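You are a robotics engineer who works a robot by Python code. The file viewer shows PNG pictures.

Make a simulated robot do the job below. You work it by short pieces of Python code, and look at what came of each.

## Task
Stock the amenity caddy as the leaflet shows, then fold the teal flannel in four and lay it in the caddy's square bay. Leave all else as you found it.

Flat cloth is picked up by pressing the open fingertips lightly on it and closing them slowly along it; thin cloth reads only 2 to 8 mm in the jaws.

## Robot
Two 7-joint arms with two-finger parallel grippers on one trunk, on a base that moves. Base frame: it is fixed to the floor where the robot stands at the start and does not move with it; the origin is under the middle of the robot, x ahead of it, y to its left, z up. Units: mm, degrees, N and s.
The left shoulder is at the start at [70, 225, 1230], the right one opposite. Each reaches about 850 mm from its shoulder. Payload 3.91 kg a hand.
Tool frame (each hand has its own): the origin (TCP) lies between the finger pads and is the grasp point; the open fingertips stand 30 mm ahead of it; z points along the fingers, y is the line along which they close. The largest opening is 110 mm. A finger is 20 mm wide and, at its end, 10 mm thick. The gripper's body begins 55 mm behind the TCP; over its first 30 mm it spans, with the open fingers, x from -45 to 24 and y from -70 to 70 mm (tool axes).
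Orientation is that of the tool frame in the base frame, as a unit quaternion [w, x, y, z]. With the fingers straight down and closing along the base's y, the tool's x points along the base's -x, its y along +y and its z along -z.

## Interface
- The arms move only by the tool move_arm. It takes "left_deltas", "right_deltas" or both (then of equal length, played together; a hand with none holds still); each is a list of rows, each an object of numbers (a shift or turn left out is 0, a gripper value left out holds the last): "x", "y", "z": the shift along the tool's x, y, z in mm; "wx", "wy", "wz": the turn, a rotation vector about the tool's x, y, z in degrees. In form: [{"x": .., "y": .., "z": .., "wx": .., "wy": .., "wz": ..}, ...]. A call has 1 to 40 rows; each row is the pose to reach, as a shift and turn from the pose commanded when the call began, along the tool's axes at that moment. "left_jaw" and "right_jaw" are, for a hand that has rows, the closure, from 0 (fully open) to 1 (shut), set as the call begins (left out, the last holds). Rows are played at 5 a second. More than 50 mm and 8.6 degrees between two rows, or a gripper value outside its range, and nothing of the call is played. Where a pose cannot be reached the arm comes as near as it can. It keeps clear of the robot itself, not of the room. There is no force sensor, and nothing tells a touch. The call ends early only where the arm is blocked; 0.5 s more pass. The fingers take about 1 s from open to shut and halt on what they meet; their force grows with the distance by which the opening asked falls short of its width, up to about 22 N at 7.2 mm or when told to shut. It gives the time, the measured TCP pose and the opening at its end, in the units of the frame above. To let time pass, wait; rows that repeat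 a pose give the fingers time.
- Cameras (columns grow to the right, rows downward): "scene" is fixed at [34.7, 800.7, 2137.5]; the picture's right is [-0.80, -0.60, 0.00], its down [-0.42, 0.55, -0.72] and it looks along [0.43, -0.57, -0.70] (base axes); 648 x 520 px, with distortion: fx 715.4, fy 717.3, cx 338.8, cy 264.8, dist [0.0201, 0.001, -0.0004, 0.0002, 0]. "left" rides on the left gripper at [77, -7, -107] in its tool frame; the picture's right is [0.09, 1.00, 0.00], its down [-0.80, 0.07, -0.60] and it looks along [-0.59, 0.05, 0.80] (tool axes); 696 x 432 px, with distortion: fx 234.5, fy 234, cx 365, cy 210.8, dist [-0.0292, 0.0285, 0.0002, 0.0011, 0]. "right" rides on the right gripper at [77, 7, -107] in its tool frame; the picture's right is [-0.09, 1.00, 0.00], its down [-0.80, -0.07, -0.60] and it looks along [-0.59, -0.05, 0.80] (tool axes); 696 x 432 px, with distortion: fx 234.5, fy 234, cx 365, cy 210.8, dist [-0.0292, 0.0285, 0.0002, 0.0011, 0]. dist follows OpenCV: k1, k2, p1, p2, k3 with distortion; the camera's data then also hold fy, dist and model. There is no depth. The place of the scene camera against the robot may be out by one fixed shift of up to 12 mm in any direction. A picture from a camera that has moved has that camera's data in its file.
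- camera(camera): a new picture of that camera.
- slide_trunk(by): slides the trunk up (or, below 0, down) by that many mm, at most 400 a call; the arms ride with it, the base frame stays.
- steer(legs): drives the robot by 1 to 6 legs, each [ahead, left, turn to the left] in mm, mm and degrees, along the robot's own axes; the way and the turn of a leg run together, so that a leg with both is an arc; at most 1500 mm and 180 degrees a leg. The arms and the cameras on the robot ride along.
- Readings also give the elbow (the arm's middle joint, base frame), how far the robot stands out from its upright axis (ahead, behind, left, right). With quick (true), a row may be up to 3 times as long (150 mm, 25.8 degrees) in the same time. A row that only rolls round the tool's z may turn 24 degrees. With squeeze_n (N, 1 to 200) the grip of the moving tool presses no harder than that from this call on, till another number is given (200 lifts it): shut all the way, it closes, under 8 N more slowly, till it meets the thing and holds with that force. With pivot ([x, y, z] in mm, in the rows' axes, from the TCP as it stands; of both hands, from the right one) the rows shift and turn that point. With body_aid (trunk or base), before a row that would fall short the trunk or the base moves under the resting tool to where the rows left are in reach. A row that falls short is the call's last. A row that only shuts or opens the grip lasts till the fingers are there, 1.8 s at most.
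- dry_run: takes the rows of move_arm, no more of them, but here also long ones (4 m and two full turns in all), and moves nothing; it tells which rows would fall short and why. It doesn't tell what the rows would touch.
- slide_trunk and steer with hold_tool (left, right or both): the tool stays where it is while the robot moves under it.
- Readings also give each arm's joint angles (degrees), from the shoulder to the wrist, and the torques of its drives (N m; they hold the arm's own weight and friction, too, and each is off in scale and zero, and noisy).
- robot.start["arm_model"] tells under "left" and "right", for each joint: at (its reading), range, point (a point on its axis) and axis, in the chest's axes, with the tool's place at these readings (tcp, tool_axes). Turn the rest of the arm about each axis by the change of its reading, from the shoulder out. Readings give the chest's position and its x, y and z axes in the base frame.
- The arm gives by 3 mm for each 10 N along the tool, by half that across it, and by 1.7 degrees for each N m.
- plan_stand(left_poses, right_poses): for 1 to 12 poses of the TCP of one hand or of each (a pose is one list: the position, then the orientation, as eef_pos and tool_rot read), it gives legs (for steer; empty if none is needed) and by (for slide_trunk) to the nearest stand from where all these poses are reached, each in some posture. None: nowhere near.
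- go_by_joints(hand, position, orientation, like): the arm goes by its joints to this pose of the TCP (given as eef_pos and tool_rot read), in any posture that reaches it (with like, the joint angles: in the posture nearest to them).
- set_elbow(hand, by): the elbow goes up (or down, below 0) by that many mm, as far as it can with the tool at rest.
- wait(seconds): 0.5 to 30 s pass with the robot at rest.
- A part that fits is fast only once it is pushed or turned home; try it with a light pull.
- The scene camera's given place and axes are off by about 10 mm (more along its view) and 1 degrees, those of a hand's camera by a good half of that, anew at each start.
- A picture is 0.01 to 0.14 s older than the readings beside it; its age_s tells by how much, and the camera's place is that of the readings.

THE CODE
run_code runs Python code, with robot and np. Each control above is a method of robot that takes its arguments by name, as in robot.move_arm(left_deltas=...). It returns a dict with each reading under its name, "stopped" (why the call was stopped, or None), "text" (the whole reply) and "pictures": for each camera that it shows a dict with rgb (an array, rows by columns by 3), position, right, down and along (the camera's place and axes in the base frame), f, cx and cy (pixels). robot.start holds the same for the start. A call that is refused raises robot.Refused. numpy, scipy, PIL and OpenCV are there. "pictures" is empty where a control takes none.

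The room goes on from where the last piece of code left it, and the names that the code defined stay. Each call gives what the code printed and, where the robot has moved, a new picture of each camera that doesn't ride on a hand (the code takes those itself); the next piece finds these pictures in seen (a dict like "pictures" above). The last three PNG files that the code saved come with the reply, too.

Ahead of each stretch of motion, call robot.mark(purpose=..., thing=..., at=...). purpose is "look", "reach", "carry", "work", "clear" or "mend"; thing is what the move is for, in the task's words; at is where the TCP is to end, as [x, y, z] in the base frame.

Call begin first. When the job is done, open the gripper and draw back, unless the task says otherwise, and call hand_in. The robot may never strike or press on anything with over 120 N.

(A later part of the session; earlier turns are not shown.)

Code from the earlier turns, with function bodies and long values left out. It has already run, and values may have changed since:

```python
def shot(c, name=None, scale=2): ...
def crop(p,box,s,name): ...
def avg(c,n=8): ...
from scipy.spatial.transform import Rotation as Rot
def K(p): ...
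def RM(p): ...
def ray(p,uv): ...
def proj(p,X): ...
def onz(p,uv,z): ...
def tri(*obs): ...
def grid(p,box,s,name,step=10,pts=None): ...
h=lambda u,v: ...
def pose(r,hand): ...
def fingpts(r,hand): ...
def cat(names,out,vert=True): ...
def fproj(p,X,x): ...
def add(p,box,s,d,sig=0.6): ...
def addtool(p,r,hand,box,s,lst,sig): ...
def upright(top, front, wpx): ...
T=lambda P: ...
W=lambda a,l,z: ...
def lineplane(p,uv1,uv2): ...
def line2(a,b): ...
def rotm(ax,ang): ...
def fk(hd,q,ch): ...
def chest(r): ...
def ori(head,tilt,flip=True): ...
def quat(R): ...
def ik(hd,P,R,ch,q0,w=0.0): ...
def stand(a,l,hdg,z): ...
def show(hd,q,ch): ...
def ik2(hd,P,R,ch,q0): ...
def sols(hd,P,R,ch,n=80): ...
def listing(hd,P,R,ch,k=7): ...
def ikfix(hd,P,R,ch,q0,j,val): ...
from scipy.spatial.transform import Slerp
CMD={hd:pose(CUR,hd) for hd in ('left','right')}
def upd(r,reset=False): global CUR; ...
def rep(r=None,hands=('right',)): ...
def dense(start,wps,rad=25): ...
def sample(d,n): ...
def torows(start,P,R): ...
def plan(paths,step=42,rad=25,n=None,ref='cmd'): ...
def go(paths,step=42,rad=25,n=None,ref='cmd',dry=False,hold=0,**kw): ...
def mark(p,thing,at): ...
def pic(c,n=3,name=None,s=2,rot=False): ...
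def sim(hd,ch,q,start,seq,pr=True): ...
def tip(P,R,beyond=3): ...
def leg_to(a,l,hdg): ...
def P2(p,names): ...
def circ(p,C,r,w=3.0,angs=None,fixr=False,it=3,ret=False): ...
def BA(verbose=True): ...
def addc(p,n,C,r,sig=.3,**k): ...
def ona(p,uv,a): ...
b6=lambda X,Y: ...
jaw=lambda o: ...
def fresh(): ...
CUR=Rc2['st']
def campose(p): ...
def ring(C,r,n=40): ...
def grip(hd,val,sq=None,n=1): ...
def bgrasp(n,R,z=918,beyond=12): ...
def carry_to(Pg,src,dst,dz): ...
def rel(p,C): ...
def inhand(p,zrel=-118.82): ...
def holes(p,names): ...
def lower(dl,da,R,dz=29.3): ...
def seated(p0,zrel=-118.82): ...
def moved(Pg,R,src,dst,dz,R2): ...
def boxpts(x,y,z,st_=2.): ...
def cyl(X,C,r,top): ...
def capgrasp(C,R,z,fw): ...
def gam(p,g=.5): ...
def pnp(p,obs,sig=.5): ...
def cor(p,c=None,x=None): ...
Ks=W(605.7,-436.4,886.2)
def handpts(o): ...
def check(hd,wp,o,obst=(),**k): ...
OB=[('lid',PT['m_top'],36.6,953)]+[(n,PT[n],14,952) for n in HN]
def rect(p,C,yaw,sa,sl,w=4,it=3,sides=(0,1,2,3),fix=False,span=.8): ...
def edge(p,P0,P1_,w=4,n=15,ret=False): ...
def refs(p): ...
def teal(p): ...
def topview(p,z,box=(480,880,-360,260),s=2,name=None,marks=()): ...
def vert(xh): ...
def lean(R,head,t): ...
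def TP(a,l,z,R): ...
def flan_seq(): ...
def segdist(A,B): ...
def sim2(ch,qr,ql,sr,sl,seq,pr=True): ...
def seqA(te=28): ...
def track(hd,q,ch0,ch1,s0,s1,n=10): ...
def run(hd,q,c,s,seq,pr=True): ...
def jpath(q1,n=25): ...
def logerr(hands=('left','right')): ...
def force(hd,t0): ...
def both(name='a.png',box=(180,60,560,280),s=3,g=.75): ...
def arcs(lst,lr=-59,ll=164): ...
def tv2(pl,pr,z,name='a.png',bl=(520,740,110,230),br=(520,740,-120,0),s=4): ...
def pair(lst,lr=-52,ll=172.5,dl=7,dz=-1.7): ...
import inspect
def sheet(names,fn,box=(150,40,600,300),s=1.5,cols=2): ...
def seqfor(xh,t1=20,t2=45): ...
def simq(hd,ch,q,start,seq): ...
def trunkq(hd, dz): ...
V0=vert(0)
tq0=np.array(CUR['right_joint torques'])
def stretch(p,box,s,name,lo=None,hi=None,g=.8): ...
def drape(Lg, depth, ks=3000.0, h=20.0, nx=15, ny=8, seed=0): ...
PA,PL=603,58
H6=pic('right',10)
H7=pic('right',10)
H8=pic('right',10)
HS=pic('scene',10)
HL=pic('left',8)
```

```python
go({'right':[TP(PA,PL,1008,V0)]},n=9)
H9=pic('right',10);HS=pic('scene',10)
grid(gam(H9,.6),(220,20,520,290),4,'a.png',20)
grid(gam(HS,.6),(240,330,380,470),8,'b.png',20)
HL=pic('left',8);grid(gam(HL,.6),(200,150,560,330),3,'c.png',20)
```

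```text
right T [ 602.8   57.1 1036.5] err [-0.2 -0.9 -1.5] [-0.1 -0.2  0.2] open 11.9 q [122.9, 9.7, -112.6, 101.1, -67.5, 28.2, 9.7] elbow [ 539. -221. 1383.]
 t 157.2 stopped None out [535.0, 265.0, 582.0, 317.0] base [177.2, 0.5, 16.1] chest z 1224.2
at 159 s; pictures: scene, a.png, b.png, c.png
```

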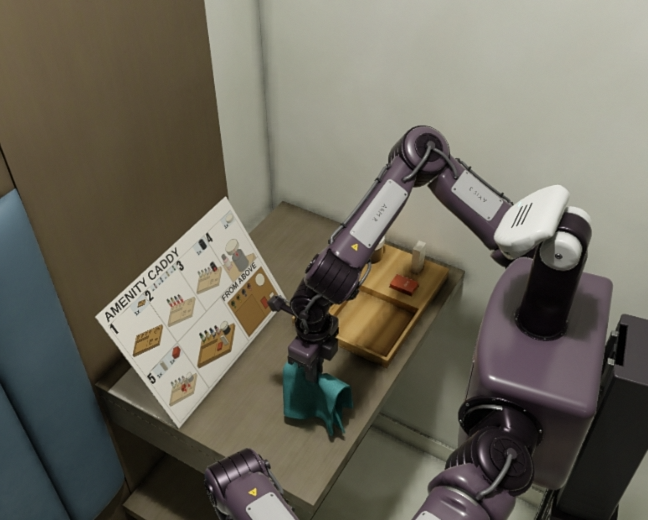

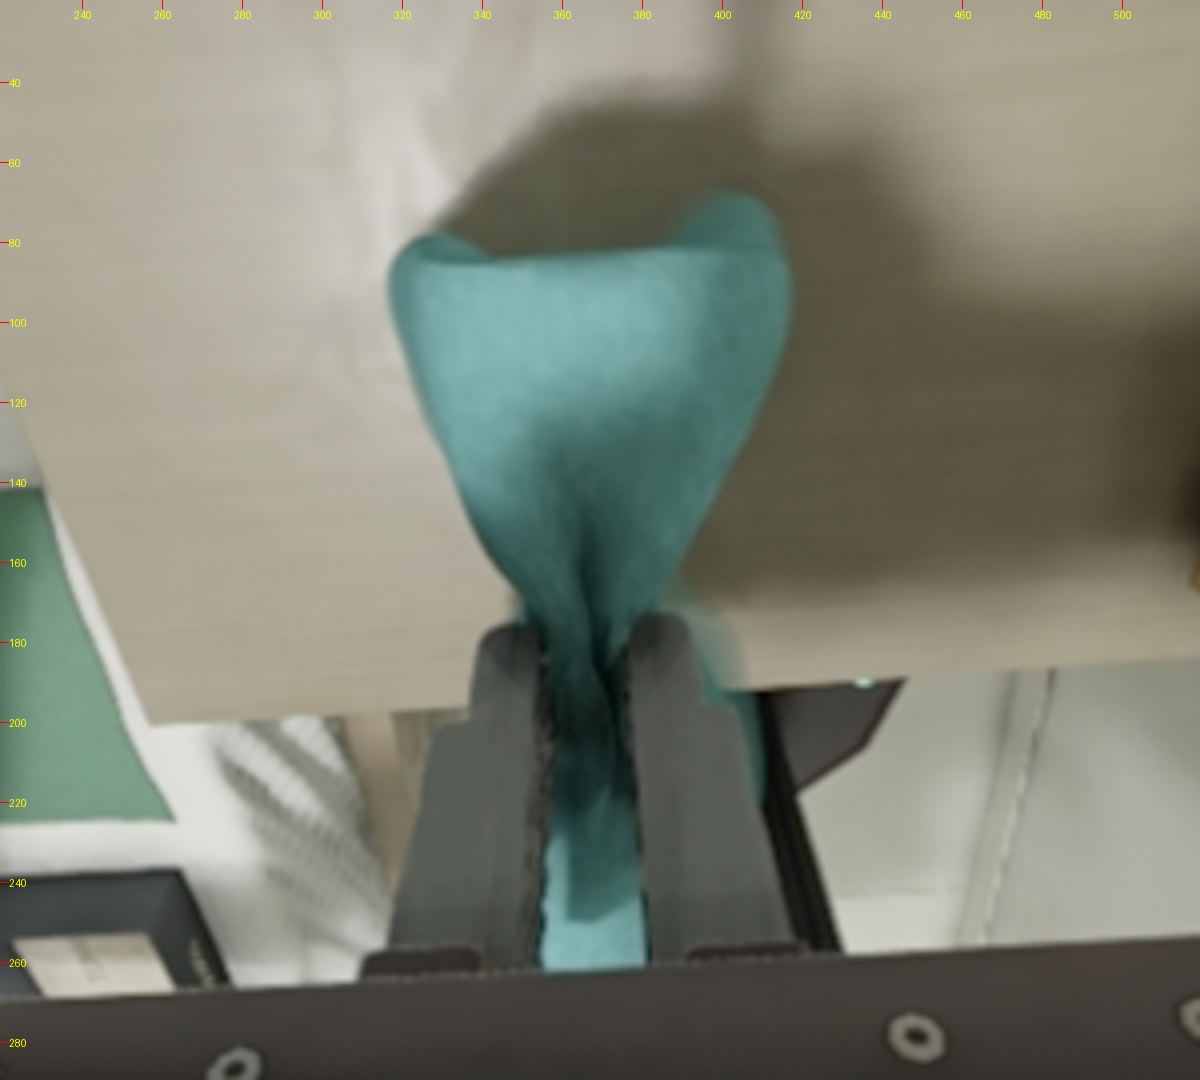

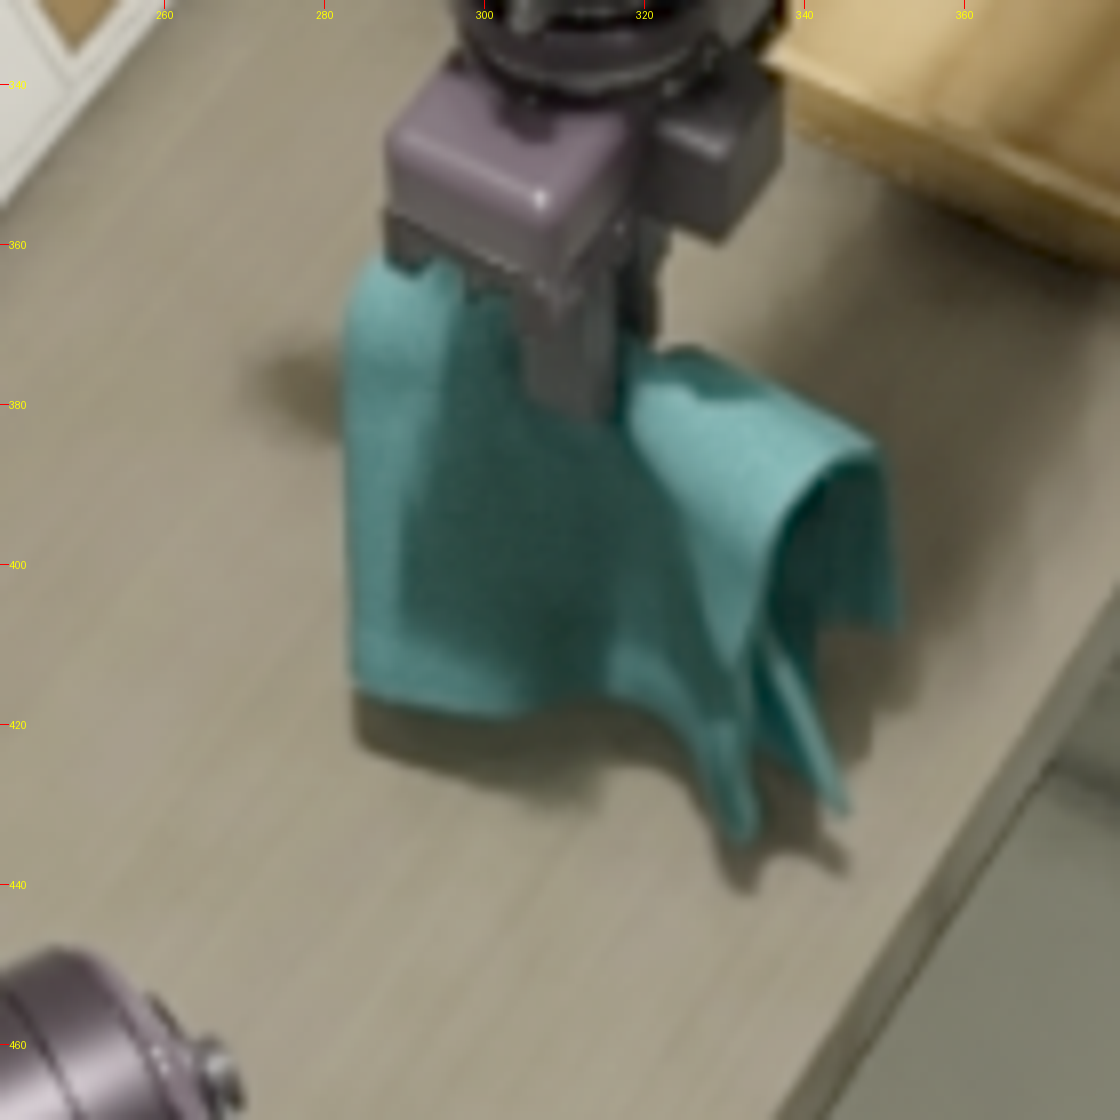

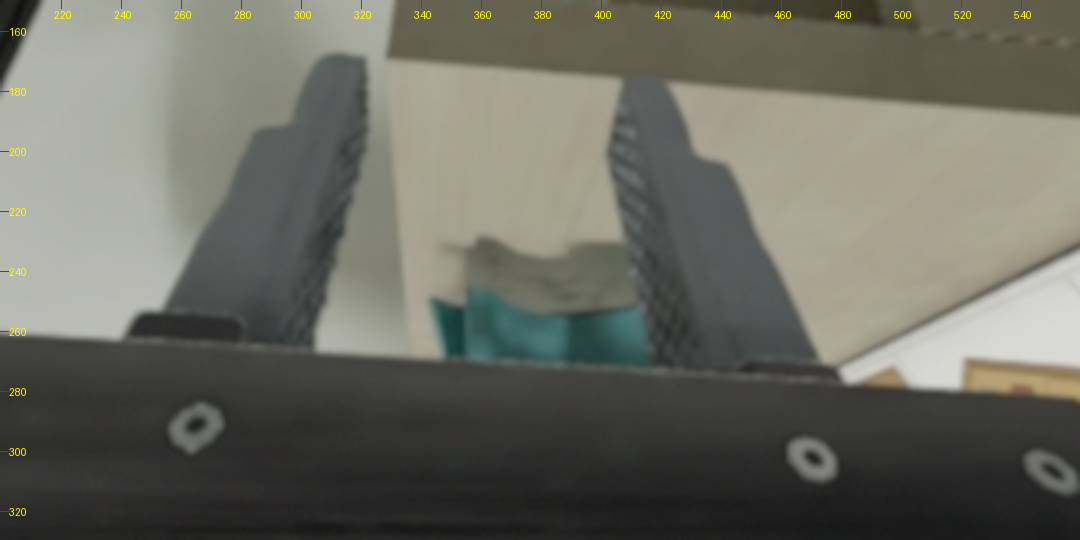

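```python
ch=chest(CUR);q0=np.array(CUR['right_joint angles'])
def seqR(t1,t2):
    return [('a',*TP(618,20,990,lean(V0,270,t1*.4))),('b',*TP(626,-70,925,lean(V0,270,t1))),('wall',*TP(627,-160,922,lean(V0,270,t1))),('in',*TP(627,-230,905,lean(V0,270,t2))),('laid',*TP(627,-275,890,lean(V0,270,t2))),('out',*TP(627,-290,950,lean(V0,270,t2*.5)))]
for t1,t2 in [(20,0),(25,15),(30,25)]:
    print('right',t1,t2);sim('right',ch,q0,CMD['right'],seqR(t1,t2))
def seqL(t1,t2,l0=-355):
    return [('a',*TP(615,0,1020,lean(V0,90,t1*.2))),('bay',*TP(627,l0,1020,lean(V0,90,t1))),('touch',*TP(627,l0+30,975,lean(V0,90,t1))),('mid',*TP(627,-255,925,lean(V0,90,(t1+t2)/2))),('laid',*TP(627,-186,893,lean(V0,90,t2))),('out',*TP(627,-140,950,lean(V0,90,t2)))]
for t1,t2 in [(15,40),(30,40)]:
    print('left',t1,t2);sim('right',ch,q0,CMD['right'],seqL(t1,t2))
```

```text
right 20 0
a        e 0 minl -291 q [ 121.   24. -115.  108.  -61.   22.    5.] marg 23 elbow [ 541. -291. 1361.] w5 [ 590.  -23. 1276.] w6 [ 618.  -11. 1208.]
b        e 0 minl -412 q [ 115.   50. -126.  118.  -49.   12.  -13.] marg 21 elbow [ 505. -412. 1304.] w5 [ 611. -167. 1202.] w6 [ 626. -145. 1132.]
wall     e 0 minl -470 q [ 121.   65. -133.  119.  -54.   15.  -28.] marg 14 elbow [ 448. -470. 1287.] w5 [ 610. -252. 1200.] w6 [ 627. -235. 1129.]
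in       e 0 minl -470 q [ 123.   57. -137.  117.  -67.    8.  -26.] marg 10 elbow [ 471. -445. 1309.] w5 [ 618. -226. 1199.] w6 [ 627. -230. 1125.]
laid     e 0 minl -469 q [ 125.   64. -141.  116.  -67.    5.  -35.] marg 6 elbow [ 447. -469. 1294.] w5 [ 621. -271. 1185.] w6 [ 627. -275. 1110.]
out      e 0 minl -483 q [ 135.   68. -139.  117.  -77.   11.  -38.] marg 7 elbow [ 422. -483. 1301.] w5 [ 616. -282. 1244.] w6 [ 627. -290. 1170.]
right 25 15
a        e 0 minl -301 q [ 120.   26. -115.  109.  -59.   21.    5.] marg 25 elbow [ 540. -301. 1358.] w5 [ 591.  -33. 1275.] w6 [ 618.  -18. 1207.]
b        e 0 minl -431 q [ 114.   54. -126.  118.  -45.   13.  -16.] marg 21 elbow [ 493. -431. 1292.] w5 [ 610. -190. 1193.] w6 [ 626. -163. 1124.]
wall     e 0 minl -483 q [ 120.   70. -132.  119.  -52.   16.  -32.] marg 15 elbow [ 433. -483. 1273.] w5 [ 609. -273. 1191.] w6 [ 627. -253. 1121.]
in       e 0 minl -490 q [ 123.   72. -136.  116.  -62.   12.  -38.] marg 11 elbow [ 421. -490. 1271.] w5 [ 614. -296. 1191.] w6 [ 627. -287. 1117.]
laid     e 0 minl -504 q [ 124.   78. -138.  113.  -64.   12.  -48.] marg 9 elbow [ 397. -504. 1255.] w5 [ 617. -340. 1176.] w6 [ 627. -332. 1102.]
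out      e 0 minl -504 q [ 132.   76. -134.  115.  -78.   12.  -44.] marg 6 elbow [ 399. -501. 1273.] w5 [ 615. -317. 1242.] w6 [ 627. -319. 1168.]
right 30 25
a        e 0 minl -311 q [ 120.   28. -115.  111.  -58.   20.    4.] marg 26 elbow [ 539. -311. 1354.] w5 [ 592.  -42. 1274.] w6 [ 618.  -26. 1205.]
b        e 0 minl -447 q [ 112.   59. -126.  119.  -42.   14.  -20.] marg 21 elbow [ 480. -447. 1279.] w5 [ 609. -211. 1182.] w6 [ 626. -180. 1116.]
wall     e 0 minl -493 q [ 118.   74. -131.  118.  -50.   19.  -35.] marg 16 elbow [ 419. -493. 1261.] w5 [ 607. -294. 1181.] w6 [ 627. -270. 1112.]
in       e 0 minl -507 q [ 121.   80. -134.  114.  -58.   18.  -46.] marg 13 elbow [ 392. -507. 1248.] w5 [ 611. -338. 1176.] w6 [ 627. -323. 1104.]
laid     e 0 minl -515 q [ 121.   84. -136.  109.  -61.   19.  -55.] marg 11 elbow [ 372. -515. 1236.] w5 [ 613. -380. 1162.] w6 [ 627. -368. 1089.]
out      e 0 minl -515 q [ 129.   81. -130.  114.  -78.   14.  -48.] marg 6 elbow [ 385. -509. 1256.] w5 [ 615. -340. 1239.] w6 [ 627. -338. 1165.]
left 15 40
a        e 0 minl -256 q [ 126.   16. -116.  104.  -70.   30.    4.] marg 14 elbow [ 529. -256. 1391.] w5 [ 577.   12. 1304.] w6 [ 615.   11. 1240.]
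bay      e 36 minl -453 q [ 145.   57. -146.  114.  -83.   12.  -37.] marg 1 elbow [ 432. -453. 1355.] w5 [ 626. -255. 1286.] w6 [ 641. -281. 1217.]
touch    e 36 minl -453 q [ 140.   57. -146.  118.  -82.   10.  -33.] marg 1 elbow [ 442. -449. 1349.] w5 [ 616. -242. 1257.] w6 [ 627. -268. 1188.]
mid      e 0 minl -447 q [ 122.   31. -139.  113.  -80.    9.  -11.] marg 4 elbow [ 532. -334. 1351.] w5 [ 615. -117. 1185.] w6 [ 627. -153. 1120.]
laid     e 0 minl -331 q [ 111.    5. -139.   98.  -83.   17.   -2.] marg 1 elbow [ 565. -196. 1318.] w5 [ 605.    2. 1116.] w6 [ 627.  -45. 1062.]
out      e 0 minl -195 q [ 120.   -3. -138.   97.  -83.   30.   -3.] marg 1 elbow [ 538. -157. 1363.] w5 [ 590.   45. 1167.] w6 [ 627.    1. 1119.]
left 30 40
a        e 0 minl -239 q [ 127.   13. -117.  102.  -72.   32.    3.] marg 12 elbow [ 529. -239. 1395.] w5 [ 576.   27. 1302.] w6 [ 615.   23. 1239.]
bay      e 48 minl -404 q [ 140.   45. -146.  117.  -83.    9.  -26.] marg 1 elbow [ 466. -404. 1384.] w5 [ 615. -193. 1262.] w6 [ 631. -228. 1198.]
touch    e 47 minl -404 q [ 134.   40. -146.  117.  -83.    9.  -21.] marg 1 elbow [ 490. -382. 1377.] w5 [ 615. -174. 1227.] w6 [ 627. -213. 1164.]
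mid      e 7 minl -380 q [ 120.   23. -140.  110.  -82.   11.   -8.] marg 2 elbow [ 546. -291. 1351.] w5 [ 613.  -85. 1164.] w6 [ 627. -129. 1105.]
laid     e 0 minl -289 q [ 111.    5. -139.   98.  -83.   17.   -2.] marg 1 elbow [ 565. -196. 1318.] w5 [ 605.    2. 1116.] w6 [ 627.  -45. 1062.]
out      e 0 minl -195 q [ 120.   -3. -138.   97.  -83.   30.   -3.] marg 1 elbow [ 538. -157. 1363.] w5 [ 590.   45. 1167.] w6 [ 627.    1. 1119.]
at 159 s; pictures: none, as the robot has not moved
```

```python
def moved(a,l,hdg,z):
    c2=stand(a,l,hdg,z);c1=chest(CUR);q=np.array(CUR['right_joint angles'],float)
    off=c1[0]-np.r_[CUR['robot x, y, heading'][:2],c1[0][2]]
    Rr=Slerp([0,1],Rot.from_matrix([c1[1],c2[1]]))
    for s in np.linspace(0,1,6)[1:]:
        q,e=ik('right',*CMD['right'],(c1[0]*(1-s)+c2[0]*s,Rr(s).as_matrix()),q)
    return c2,q,e
print(T(ch[0]),CUR['robot x, y, heading'])
res=[]
for a_,l_,h_,z_ in [(176,-20.5,9.3,1224),(176,-20.5,9.3,1300),(176,-20.5,9.3,1380),(176,-20.5,0,1224),(176,-20.5,-10,1224),(176,-20.5,-10,1300),(176,-20.5,20,1224),(176,-20.5,20,1300),(176,-20.5,35,1300),(120,-20.5,9.3,1224),(120,-20.5,9.3,1300),(176,-60,0,1300)]:
    c2,q,e=moved(a_,l_,h_,z_)
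    print((a_,l_,h_,z_),'L',simq('right',c2,q,CMD['right'],seqL(25,40,-345))[0])
    print(' '*20,'R',simq('right',c2,q,CMD['right'],seqR(20,15))[0])
```

```text
[ 180.05  -17.84 1224.2 ] [177.2, 0.5, 16.1]
(176, -20.5, 9.3, 1224) L a:e0,m13,l-243 bay:e31,m1,l-415 touch:e30,m1,l-414 mid:e0,m2,l-393 laid:e0,m1,l-301 out:e0,m1,l-195
                     R a:e0,m17,l-290 b:e0,m21,l-411 wall:e0,m14,l-470 in:e0,m9,l-489 laid:e0,m7,l-504 out:e0,m7,l-504
(176, -20.5, 9.3, 1300) L a:e0,m19,l-232 bay:e0,m1,l-421 touch:e0,m1,l-420 mid:e0,m3,l-389 laid:e0,m1,l-293 out:e0,m1,l-190
                     R a:e0,m22,l-276 b:e0,m15,l-392 wall:e0,m7,l-451 in:e0,m1,l-470 laid:e0,m1,l-488 out:e0,m1,l-492
(176, -20.5, 9.3, 1380) L a:e0,m20,l-214 bay:e0,m1,l-409 touch:e0,m1,l-408 mid:e0,m3,l-373 laid:e0,m3,l-276 out:e0,m1,l-179
                     R a:e0,m20,l-256 b:e0,m9,l-362 wall:e0,m1,l-419 in:e0,m1,l-445 laid:e0,m1,l-462 out:e0,m1,l-473
(176, -20.5, 0, 1224) L a:e0,m14,l-231 bay:e0,m2,l-385 touch:e0,m2,l-385 mid:e0,m4,l-364 laid:e0,m2,l-280 out:e0,m1,l-187
                     R a:e0,m18,l-281 b:e0,m25,l-399 wall:e0,m18,l-455 in:e0,m12,l-472 laid:e0,m8,l-488 out:e0,m8,l-487
(176, -20.5, -10, 1224) L a:e0,m7,l-213 bay:e0,m5,l-352 touch:e0,m5,l-351 mid:e0,m7,l-335 laid:e0,m1,l-258 out:e18,m1,l-176
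                     R a:e0,m7,l-266 b:e0,m21,l-383 wall:e0,m22,l-436 in:e0,m16,l-451 laid:e0,m12,l-466 out:e0,m12,l-466
(176, -20.5, -10, 1300) L a:e0,m5,l-209 bay:e0,m2,l-348 touch:e0,m2,l-348 mid:e0,m3,l-326 laid:e2,m1,l-246 out:e19,m1,l-178
                     R a:e0,m5,l-257 b:e0,m18,l-367 wall:e0,m15,l-420 in:e0,m9,l-435 laid:e0,m6,l-449 out:e0,m6,l-449
(176, -20.5, 20, 1224) L a:e0,m10,l-253 bay:e116,m1,l-406 touch:e114,m1,l-405 mid:e68,m1,l-393 laid:e3,m1,l-313 out:e0,m1,l-197
                     R a:e0,m15,l-298 b:e0,m16,l-424 wall:e0,m13,l-480 in:e0,m7,l-493 laid:e0,m3,l-499 out:e0,m1,l-500
(176, -20.5, 20, 1300) L a:e0,m17,l-238 bay:e67,m1,l-427 touch:e66,m1,l-426 mid:e19,m1,l-410 laid:e0,m1,l-306 out:e0,m1,l-192
                     R a:e0,m21,l-282 b:e0,m9,l-404 wall:e0,m3,l-468 in:e0,m2,l-486 laid:e0,m3,l-495 out:e0,m4,l-497
(176, -20.5, 35, 1300) L a:e0,m11,l-245 bay:e142,m1,l-418 touch:e0,m1,l-418 mid:e0,m1,l-408 laid:e21,m1,l-295 out:e21,m1,l-165
                     R a:e0,m15,l-291 b:e0,m5,l-424 wall:e0,m5,l-453 in:e0,m10,l-458 laid:e0,m10,l-460 out:e0,m1,l-464
(120, -20.5, 9.3, 1224) L a:e0,m13,l-223 bay:e11,m1,l-396 touch:e10,m1,l-395 mid:e0,m3,l-368 laid:e0,m1,l-285 out:e0,m1,l-181
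                     R a:e0,m17,l-273 b:e0,m20,l-388 wall:e0,m13,l-441 in:e0,m8,l-458 laid:e0,m4,l-473 out:e0,m4,l-473
(120, -20.5, 9.3, 1300) L a:e0,m19,l-216 bay:e0,m1,l-391 touch:e0,m1,l-390 mid:e0,m3,l-363 laid:e0,m1,l-275 out:e0,m1,l-178
                     R a:e0,m23,l-262 b:e0,m15,l-370 wall:e0,m8,l-424 in:e0,m3,l-440 laid:e0,m1,l-456 out:e0,m1,l-458
(176, -60, 0, 1300) L a:e0,m11,l-226 bay:e0,m2,l-388 touch:e0,m2,l-387 mid:e0,m3,l-360 laid:e0,m3,l-270 out:e6,m1,l-176
                     R a:e0,m11,l-273 b:e0,m20,l-391 wall:e0,m14,l-452 in:e0,m8,l-472 laid:e0,m4,l-491 out:e0,m4,l-491
at 159 s; pictures: none, as the robot has not moved
```

```python
def ride(a,l,hdg,z):
    c2=stand(a,l,hdg,z);c1=chest(CUR)
    return c2
def seqR2(t1,t2):
    return [('b',*TP(626,-60,930,lean(V0,270,t1))),('wall',*TP(627,-160,922,lean(V0,270,t1))),('in',*TP(627,-230,905,lean(V0,270,t2))),('laid',*TP(627,-272,892,lean(V0,270,t2))),('out',*TP(627,-285,945,lean(V0,270,t2*.6)))]
for a_,l_,h_,z_ in [(176,-20.5,-10,1224),(176,-20.5,-20,1224),(176,-20.5,-20,1300),(176,-20.5,-10,1380),(120,-20.5,0,1300),(120,-20.5,-10,1224),(120,-20.5,-10,1300),(80,-20.5,0,1224),(80,-20.5,-10,1224),(80,-10,-10,1300),(80,-20.5,-20,1224),(40,-20.5,0,1224),(40,-20.5,9,1224)]:
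    c2,q,e=moved(a_,l_,h_,z_)
    print((a_,l_,h_,z_),round(e),simq('right',c2,q,CMD['right'],seqR2(20,25))[0])
```

```text
(176, -20.5, -10, 1224) 0 b:e0,m8,l-377 wall:e0,m22,l-435 in:e0,m16,l-475 laid:e0,m13,l-486 out:e0,m12,l-485
(176, -20.5, -20, 1224) 18 b:e15,m1,l-375 wall:e0,m16,l-435 in:e0,m16,l-473 laid:e0,m19,l-482 out:e0,m10,l-482
(176, -20.5, -20, 1300) 18 b:e15,m1,l-368 wall:e0,m17,l-428 in:e0,m18,l-462 laid:e0,m21,l-471 out:e0,m12,l-473
(176, -20.5, -10, 1380) 0 b:e0,m2,l-339 wall:e0,m9,l-396 in:e0,m4,l-435 laid:e0,m2,l-445 out:e0,m1,l-445
(120, -20.5, 0, 1300) 0 b:e0,m15,l-352 wall:e0,m13,l-410 in:e0,m8,l-448 laid:e0,m5,l-457 out:e0,m3,l-457
(120, -20.5, -10, 1224) 0 b:e0,m2,l-362 wall:e0,m24,l-421 in:e0,m24,l-458 laid:e0,m27,l-468 out:e0,m17,l-468
(120, -20.5, -10, 1300) 0 b:e0,m2,l-353 wall:e0,m29,l-411 in:e0,m30,l-447 laid:e0,m29,l-455 out:e0,m25,l-456
(80, -20.5, 0, 1224) 0 b:e0,m11,l-346 wall:e0,m17,l-401 in:e0,m13,l-440 laid:e0,m10,l-449 out:e0,m7,l-449
(80, -20.5, -10, 1224) 15 b:e13,m1,l-331 wall:e0,m23,l-389 in:e0,m24,l-427 laid:e0,m26,l-435 out:e0,m18,l-435
(80, -10, -10, 1300) 9 b:e7,m1,l-321 wall:e0,m20,l-378 in:e0,m20,l-408 laid:e0,m23,l-412 out:e0,m15,l-417
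(80, -20.5, -20, 1224) 52 b:e49,m1,l-280 wall:e0,m4,l-343 in:e0,m4,l-374 laid:e0,m4,l-375 out:e0,m1,l-379
(40, -20.5, 0, 1224) 0 b:e0,m5,l-319 wall:e0,m18,l-374 in:e0,m14,l-412 laid:e0,m11,l-421 out:e0,m8,l-421
(40, -20.5, 9, 1224) 0 b:e0,m18,l-338 wall:e0,m13,l-392 in:e0,m9,l-428 laid:e0,m6,l-436 out:e0,m3,l-436
at 159 s; pictures: none, as the robot has not moved
```

```python
def seqR3(t2=28):
    Lr=lambda t:lean(V0,270,t)
    return [('s',*TP(620,45,997,Lr(3))),('touch',*TP(625,15,978,Lr(8))),('b',*TP(627,-45,943,Lr(16))),('b2',*TP(627,-100,926,Lr(22))),('wall',*TP(627,-160,928,Lr(22))),('in',*TP(627,-230,908,Lr(t2))),('laid',*TP(627,-275,888,Lr(t2))),('out',*TP(627,-300,940,Lr(t2*.8)))]
for st_ in [(20,-15,5,1224),(20,-20,3,1224),(10,-15,6,1224),(0,-20,9,1224),(30,-10,3,1224)]:
    c2,q,e=moved(*st_);print(st_,round(e),np.round(q),simq('right',c2,q,CMD['right'],seqR3())[0]);print('   leg',np.round(leg_to(*st_[:3]),1))
check('right',[(p,R) for n,p,R in seqR3()],40,OB+[('carton',Ks,18,963)])
print([(o[0],T(o[1]).round(),o[2],o[3]) for o in OB])
# hanging corners by triangulation, scene and left camera
def tri2(p1,uv1,p2,uv2):
    A=np.zeros((3,3));b=np.zeros(3)
    for p,uv in ((p1,uv1),(p2,uv2)):
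        o=np.array(cor(p)['position'],float);d=onz(cor(p),uv,800.)-o if False else None
    return None
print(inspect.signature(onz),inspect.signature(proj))
```

```text
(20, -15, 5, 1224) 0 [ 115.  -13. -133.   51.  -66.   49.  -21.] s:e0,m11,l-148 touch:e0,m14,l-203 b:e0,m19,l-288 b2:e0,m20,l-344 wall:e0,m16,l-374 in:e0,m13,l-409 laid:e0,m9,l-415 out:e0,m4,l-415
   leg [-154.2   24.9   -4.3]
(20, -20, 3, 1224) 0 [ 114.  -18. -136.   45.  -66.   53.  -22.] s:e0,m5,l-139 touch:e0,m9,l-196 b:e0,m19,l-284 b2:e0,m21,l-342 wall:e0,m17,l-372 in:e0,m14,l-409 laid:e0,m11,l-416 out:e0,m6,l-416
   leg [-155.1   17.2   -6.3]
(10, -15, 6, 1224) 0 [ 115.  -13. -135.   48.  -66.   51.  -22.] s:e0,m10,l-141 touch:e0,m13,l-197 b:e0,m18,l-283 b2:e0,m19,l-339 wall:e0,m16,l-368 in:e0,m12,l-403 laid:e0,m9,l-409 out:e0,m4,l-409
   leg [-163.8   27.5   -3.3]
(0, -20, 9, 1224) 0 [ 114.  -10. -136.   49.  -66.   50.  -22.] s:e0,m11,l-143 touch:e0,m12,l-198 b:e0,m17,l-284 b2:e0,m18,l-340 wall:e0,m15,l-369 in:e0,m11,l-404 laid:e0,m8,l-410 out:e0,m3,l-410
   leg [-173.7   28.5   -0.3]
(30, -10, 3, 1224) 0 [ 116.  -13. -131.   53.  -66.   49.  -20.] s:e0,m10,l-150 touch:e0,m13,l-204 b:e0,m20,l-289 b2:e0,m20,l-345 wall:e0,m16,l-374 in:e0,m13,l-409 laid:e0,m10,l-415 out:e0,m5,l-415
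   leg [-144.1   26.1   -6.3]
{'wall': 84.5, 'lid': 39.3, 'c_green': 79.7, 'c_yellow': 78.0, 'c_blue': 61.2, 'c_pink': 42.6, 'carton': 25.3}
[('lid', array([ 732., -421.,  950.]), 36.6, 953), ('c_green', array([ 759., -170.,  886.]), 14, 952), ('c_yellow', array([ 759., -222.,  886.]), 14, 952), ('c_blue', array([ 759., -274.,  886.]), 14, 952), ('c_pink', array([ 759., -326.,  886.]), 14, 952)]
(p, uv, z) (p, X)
at 159 s; pictures: none, as the robot has not moved
```

```python
lg=leg_to(24,-17,4.5);print(lg)
mark('carry','teal flannel',TP(627,-275,888,lean(V0,270,28))[0])
r=upd(robot.steer(legs=[lg],hold_tool='right'),True);print(r['stopped']);rep(r,('right','left'))
ch=chest(CUR);print(T(ch[0]))
print(simq('right',ch,np.array(CUR['right_joint angles']),CMD['right'],seqR3())[0])
go({'right':[(p,R) for n,p,R in seqR3()]},dry=True)
H10=pic('right',6);HS=pic('scene',10)
grid(gam(H10,.6),(220,20,520,290),3,'a.png',20)
grid(gam(HS,.6),(240,330,380,470),7,'b.png',20)
```

```text
[-150.53709130014053, 21.728139439565002, -4.800000000000002]
None
right T [ 604.7   56.6 1036.7] err [0. 0. 0.] [0. 0. 0.] open 11.9 q [116.7, -10.5, -129.3, 55.9, -66.6, 45.5, -18.6] elbow [ 374. -147. 1344.]
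left T [415.9 282.1 952.9] err [0. 0. 0.] [0. 0. 0.] open 49.6 q [111.9, 72.9, -120.6, 112.1, -66.0, 24.0, 31.3] elbow [ 158.  499. 1253.]
 t 162.4 stopped None out [686.0, 265.0, 582.0, 287.0] base [27.3, -14.6, 11.2] chest z 1223.3
[  29.99  -15.36 1223.3 ]
s:e0,m11,l-155 touch:e0,m15,l-210 b:e0,m21,l-295 b2:e0,m20,l-351 wall:e0,m17,l-381 in:e0,m13,l-416 laid:e0,m10,l-423 out:e0,m5,l-423
13 rows: every row is in reach
at 163 s; pictures: scene, a.png, b.png
```

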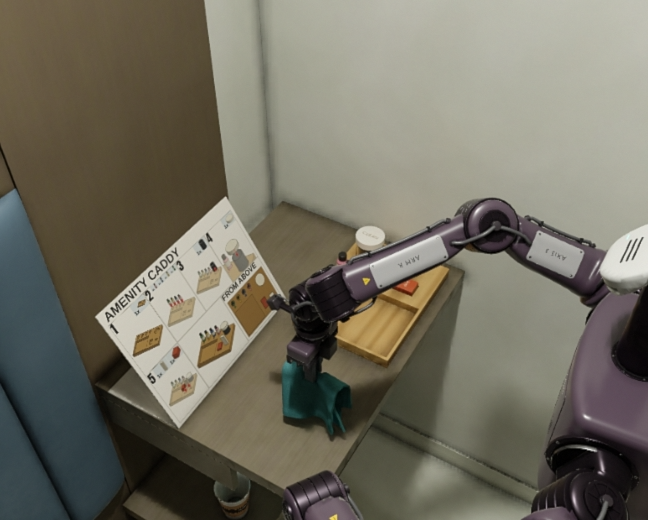

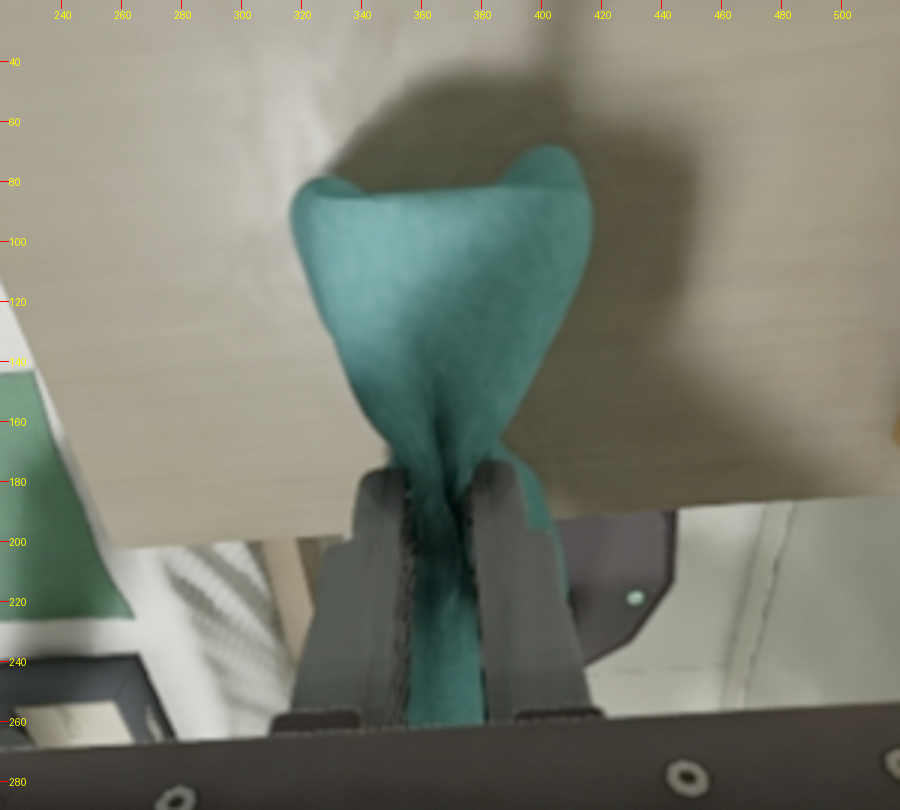

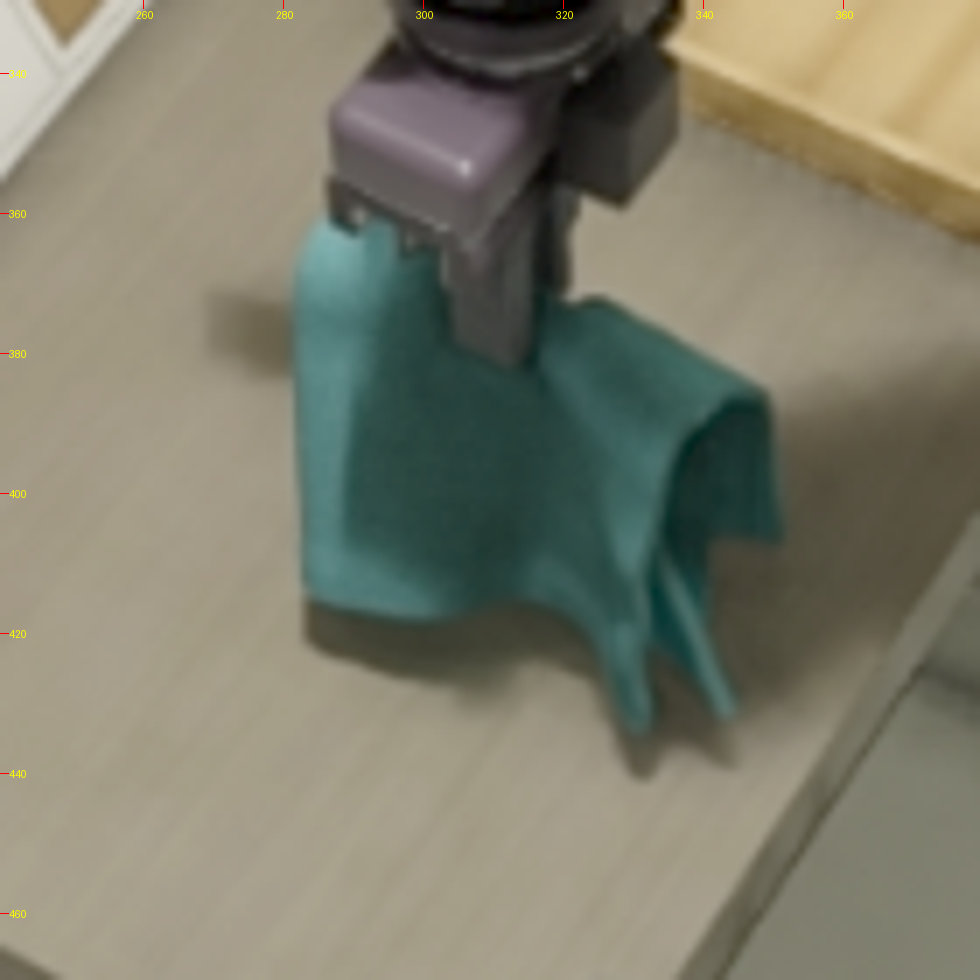

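```python
SQ={n:(p,R) for n,p,R in seqR3()}
go({'right':[SQ[k] for k in ('s','touch','b','b2')]},n=14)
H11=pic('right',8);HS=pic('scene',10)
grid(gam(H11,.6),(140,0,560,290),3,'a.png',20)
grid(gam(HS,.6),(270,300,410,440),7,'b.png',20)
HL=pic('left',8);grid(gam(HL,.6),(330,170,560,300),5,'c.png',20)
```

```text
right T [ 626.8 -111.4  955.9] err [-0.2 -0.2  2.1] [-0.2 -0.1  0.1] open 11.5 q [108.0, 31.5, -125.2, 78.9, -47.5, 32.1, -30.0] elbow [ 376. -361. 1297.]
 t 167.3 stopped None out [691.0, 265.0, 581.0, 448.0] base [27.4, -14.7, 11.2] chest z 1224.9
at 167 s; pictures: scene, a.png, b.png, c.png
```

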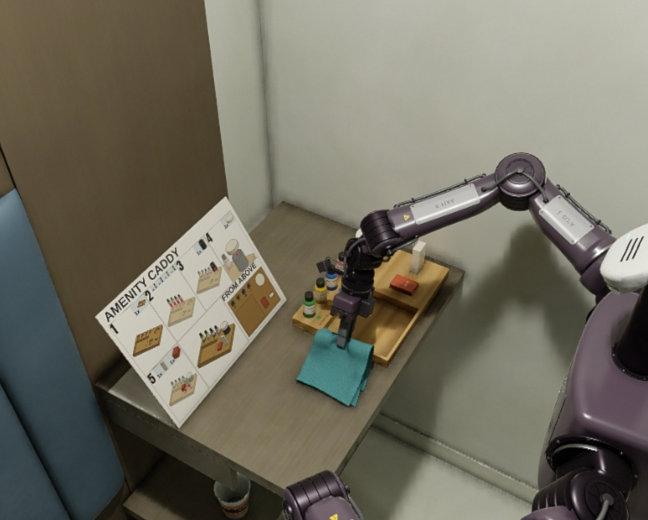

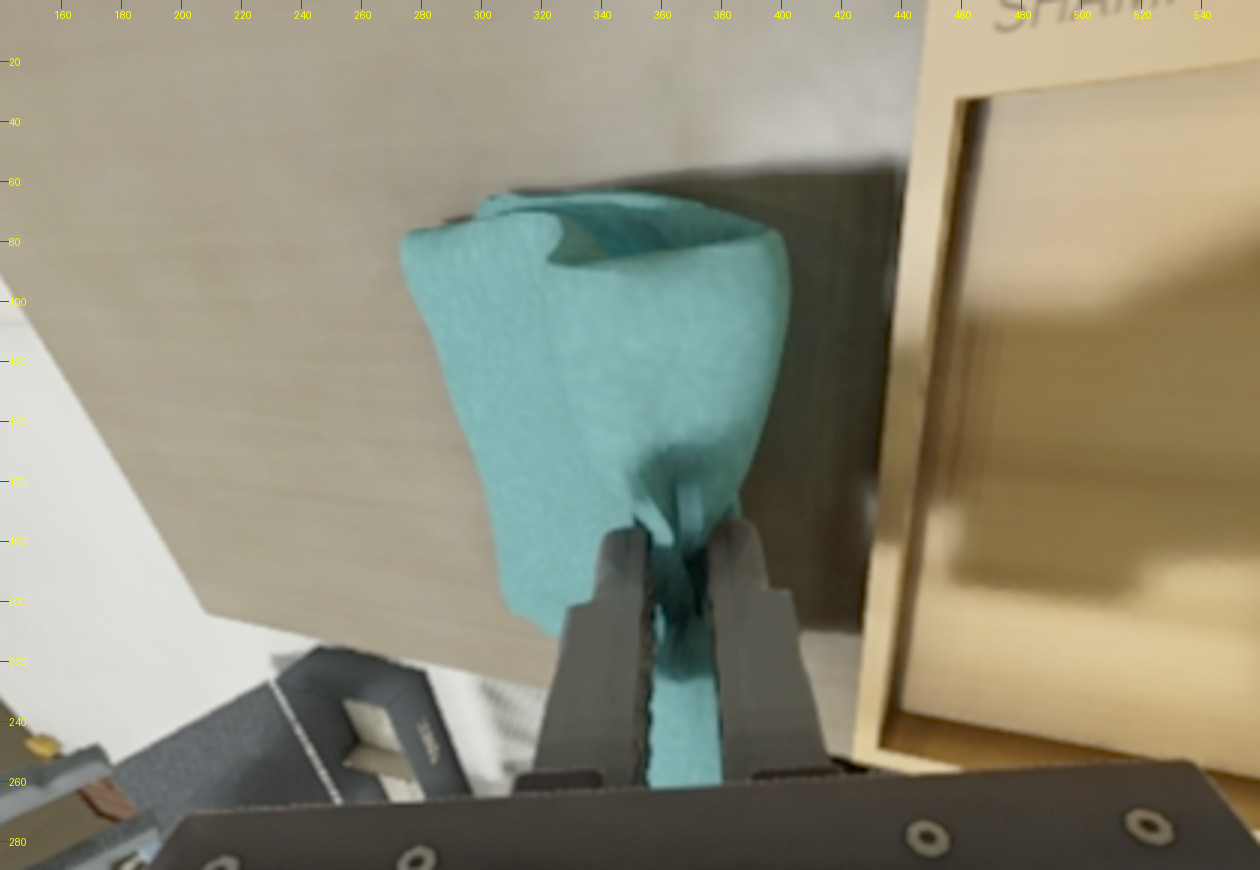

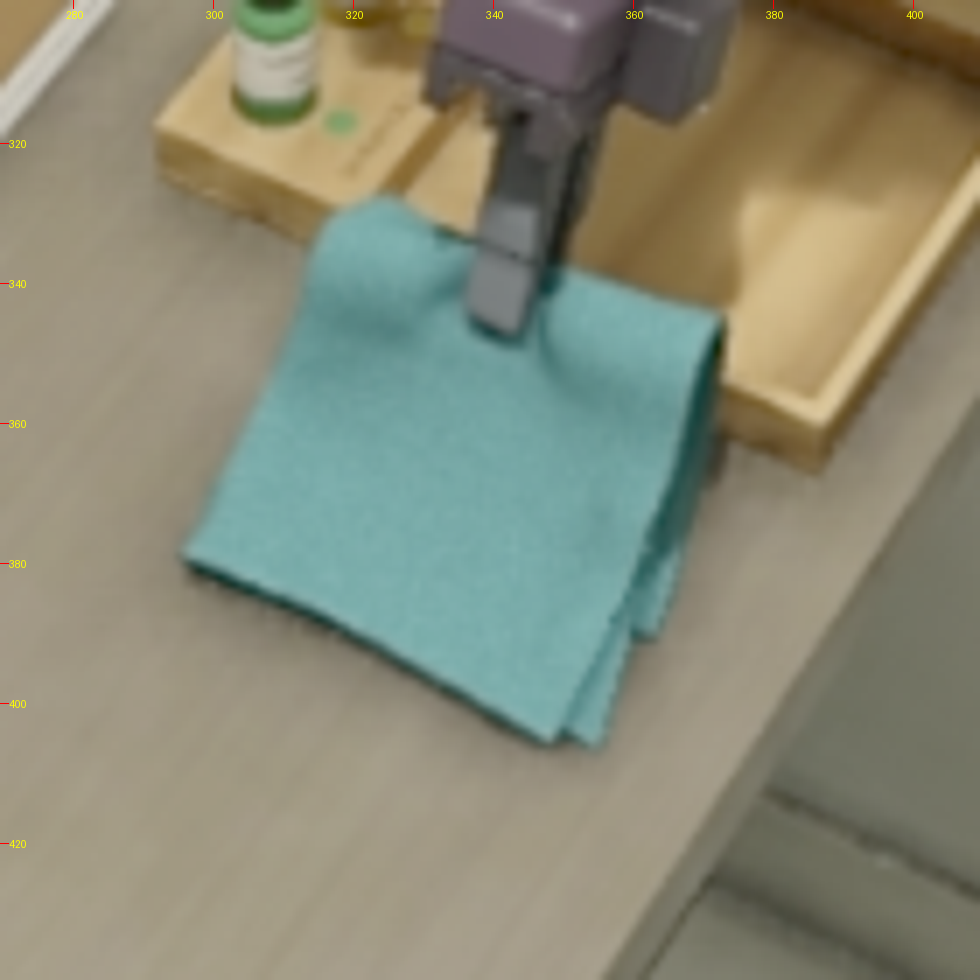

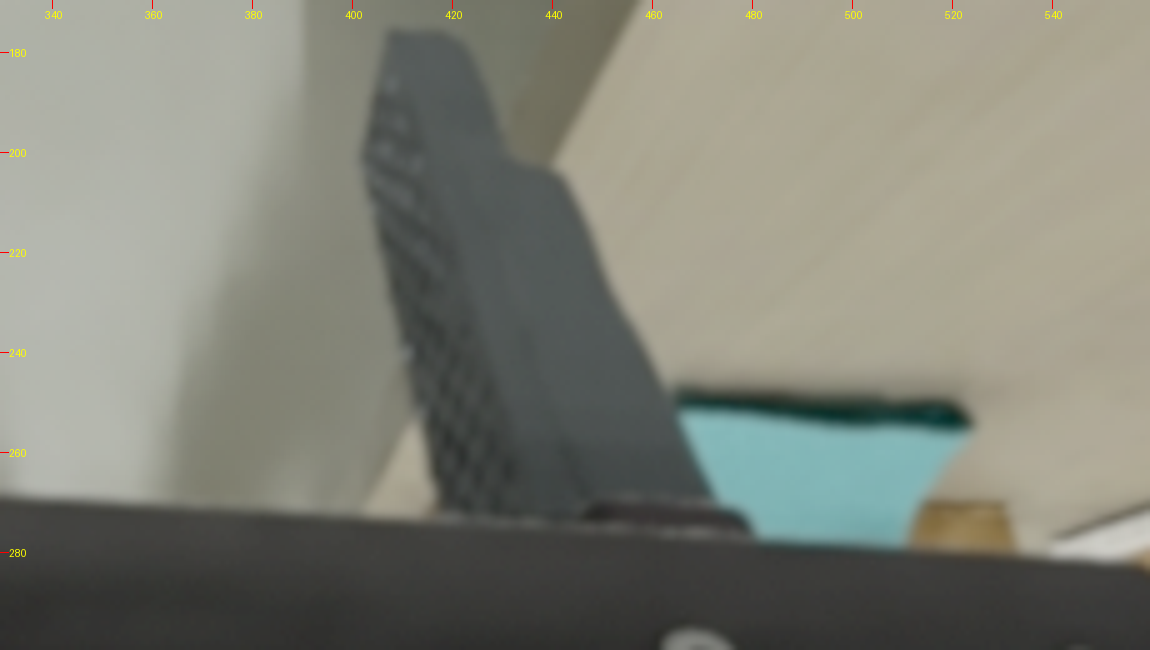

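```python
for nm,uv,z in [('top far',(296,378),872),('top near',(348,405.5),868),('2nd near',(355,405.5),864),('low near',(363,390),866),('spine near',(372,345),945),('spine far',(325,328),945)]:
    print(nm,T(onz(HS,uv,z)).round(1))
for nm,uv,z in [('top far',(274,78),872),('low far',(300,66),868),('top near',(309,202),868),('bay far-left',(458,33),886.2),('bay near-left',(433,249),886.2)]:
    print('hand',nm,T(onz(H11,uv,z)).round(1))
for nm,uv,z in [('bay near-left',(385.5,356.5),886.2)]:print(nm,T(onz(HS,uv,z)).round(1))
topview(gam(HS,.6),868,(500,740,-330,60),3,'a.png')
print(simq('right',chest(CUR),np.array(CUR['right_joint angles']),CMD['right'],seqR3()[4:])[0])
```

```text
top far [690.3  14.2 872. ]
top near [557.9  16.7 868. ]
2nd near [546.4   6.8 864. ]
low near [550.4 -35.6 866. ]
spine near [564.2 -96.9 945. ]
spine far [676.2 -87.2 945. ]
hand top far [684.1   0.2 872. ]
hand low far [691.  -25.7 868. ]
hand top near [553.1   2.8 868. ]
hand bay far-left [ 701.7 -144.7  886.2]
hand bay near-left [ 536.2 -145.2  886.2]
bay near-left [ 544.1 -126.9  886.2]
wall:e0,m18,l-383 in:e0,m15,l-419 laid:e0,m11,l-425 out:e0,m7,l-425
at 167 s; pictures: a.png
```

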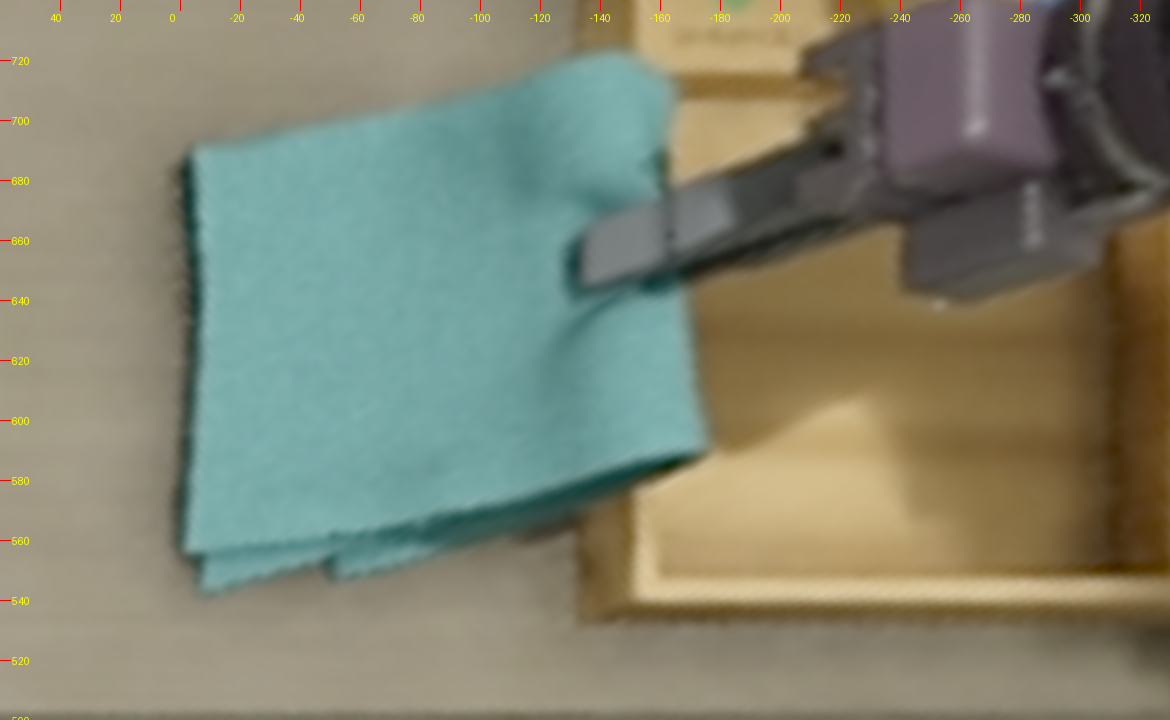

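```python
Lr=lambda t:lean(V0,270,t)
w=[TP(631,-160,924,Lr(23)),TP(631,-215,902,Lr(25)),TP(631,-240,891,Lr(26))]
check('right',w+[TP(631,-273,883,Lr(27))],14,OB+[('carton',Ks,18,963)])
go({'right':w},n=10)
H12=pic('right',8);HS=pic('scene',10)
grid(gam(H12,.6),(140,0,560,290),3,'a.png',20)
grid(gam(HS,.6),(290,260,430,400),7,'b.png',20)
```

```text
{'wall': 96.6, 'lid': 33.7, 'c_green': 78.6, 'c_yellow': 71.3, 'c_blue': 51.2, 'c_pink': 34.2, 'carton': 30.9}
right T [ 630.9 -254.9  918.5] err [-0.1 -1.7  0.5] [-0.2 -0.1  0.2] open 11.5 q [102.0, 46.1, -124.3, 71.5, -51.7, 37.2, -52.4] elbow [ 346. -424. 1260.]
 t 169.8 stopped None out [683.0, 265.0, 580.0, 506.0] base [27.4, -14.7, 11.2] chest z 1223.7
at 170 s; pictures: scene, a.png, b.png
```

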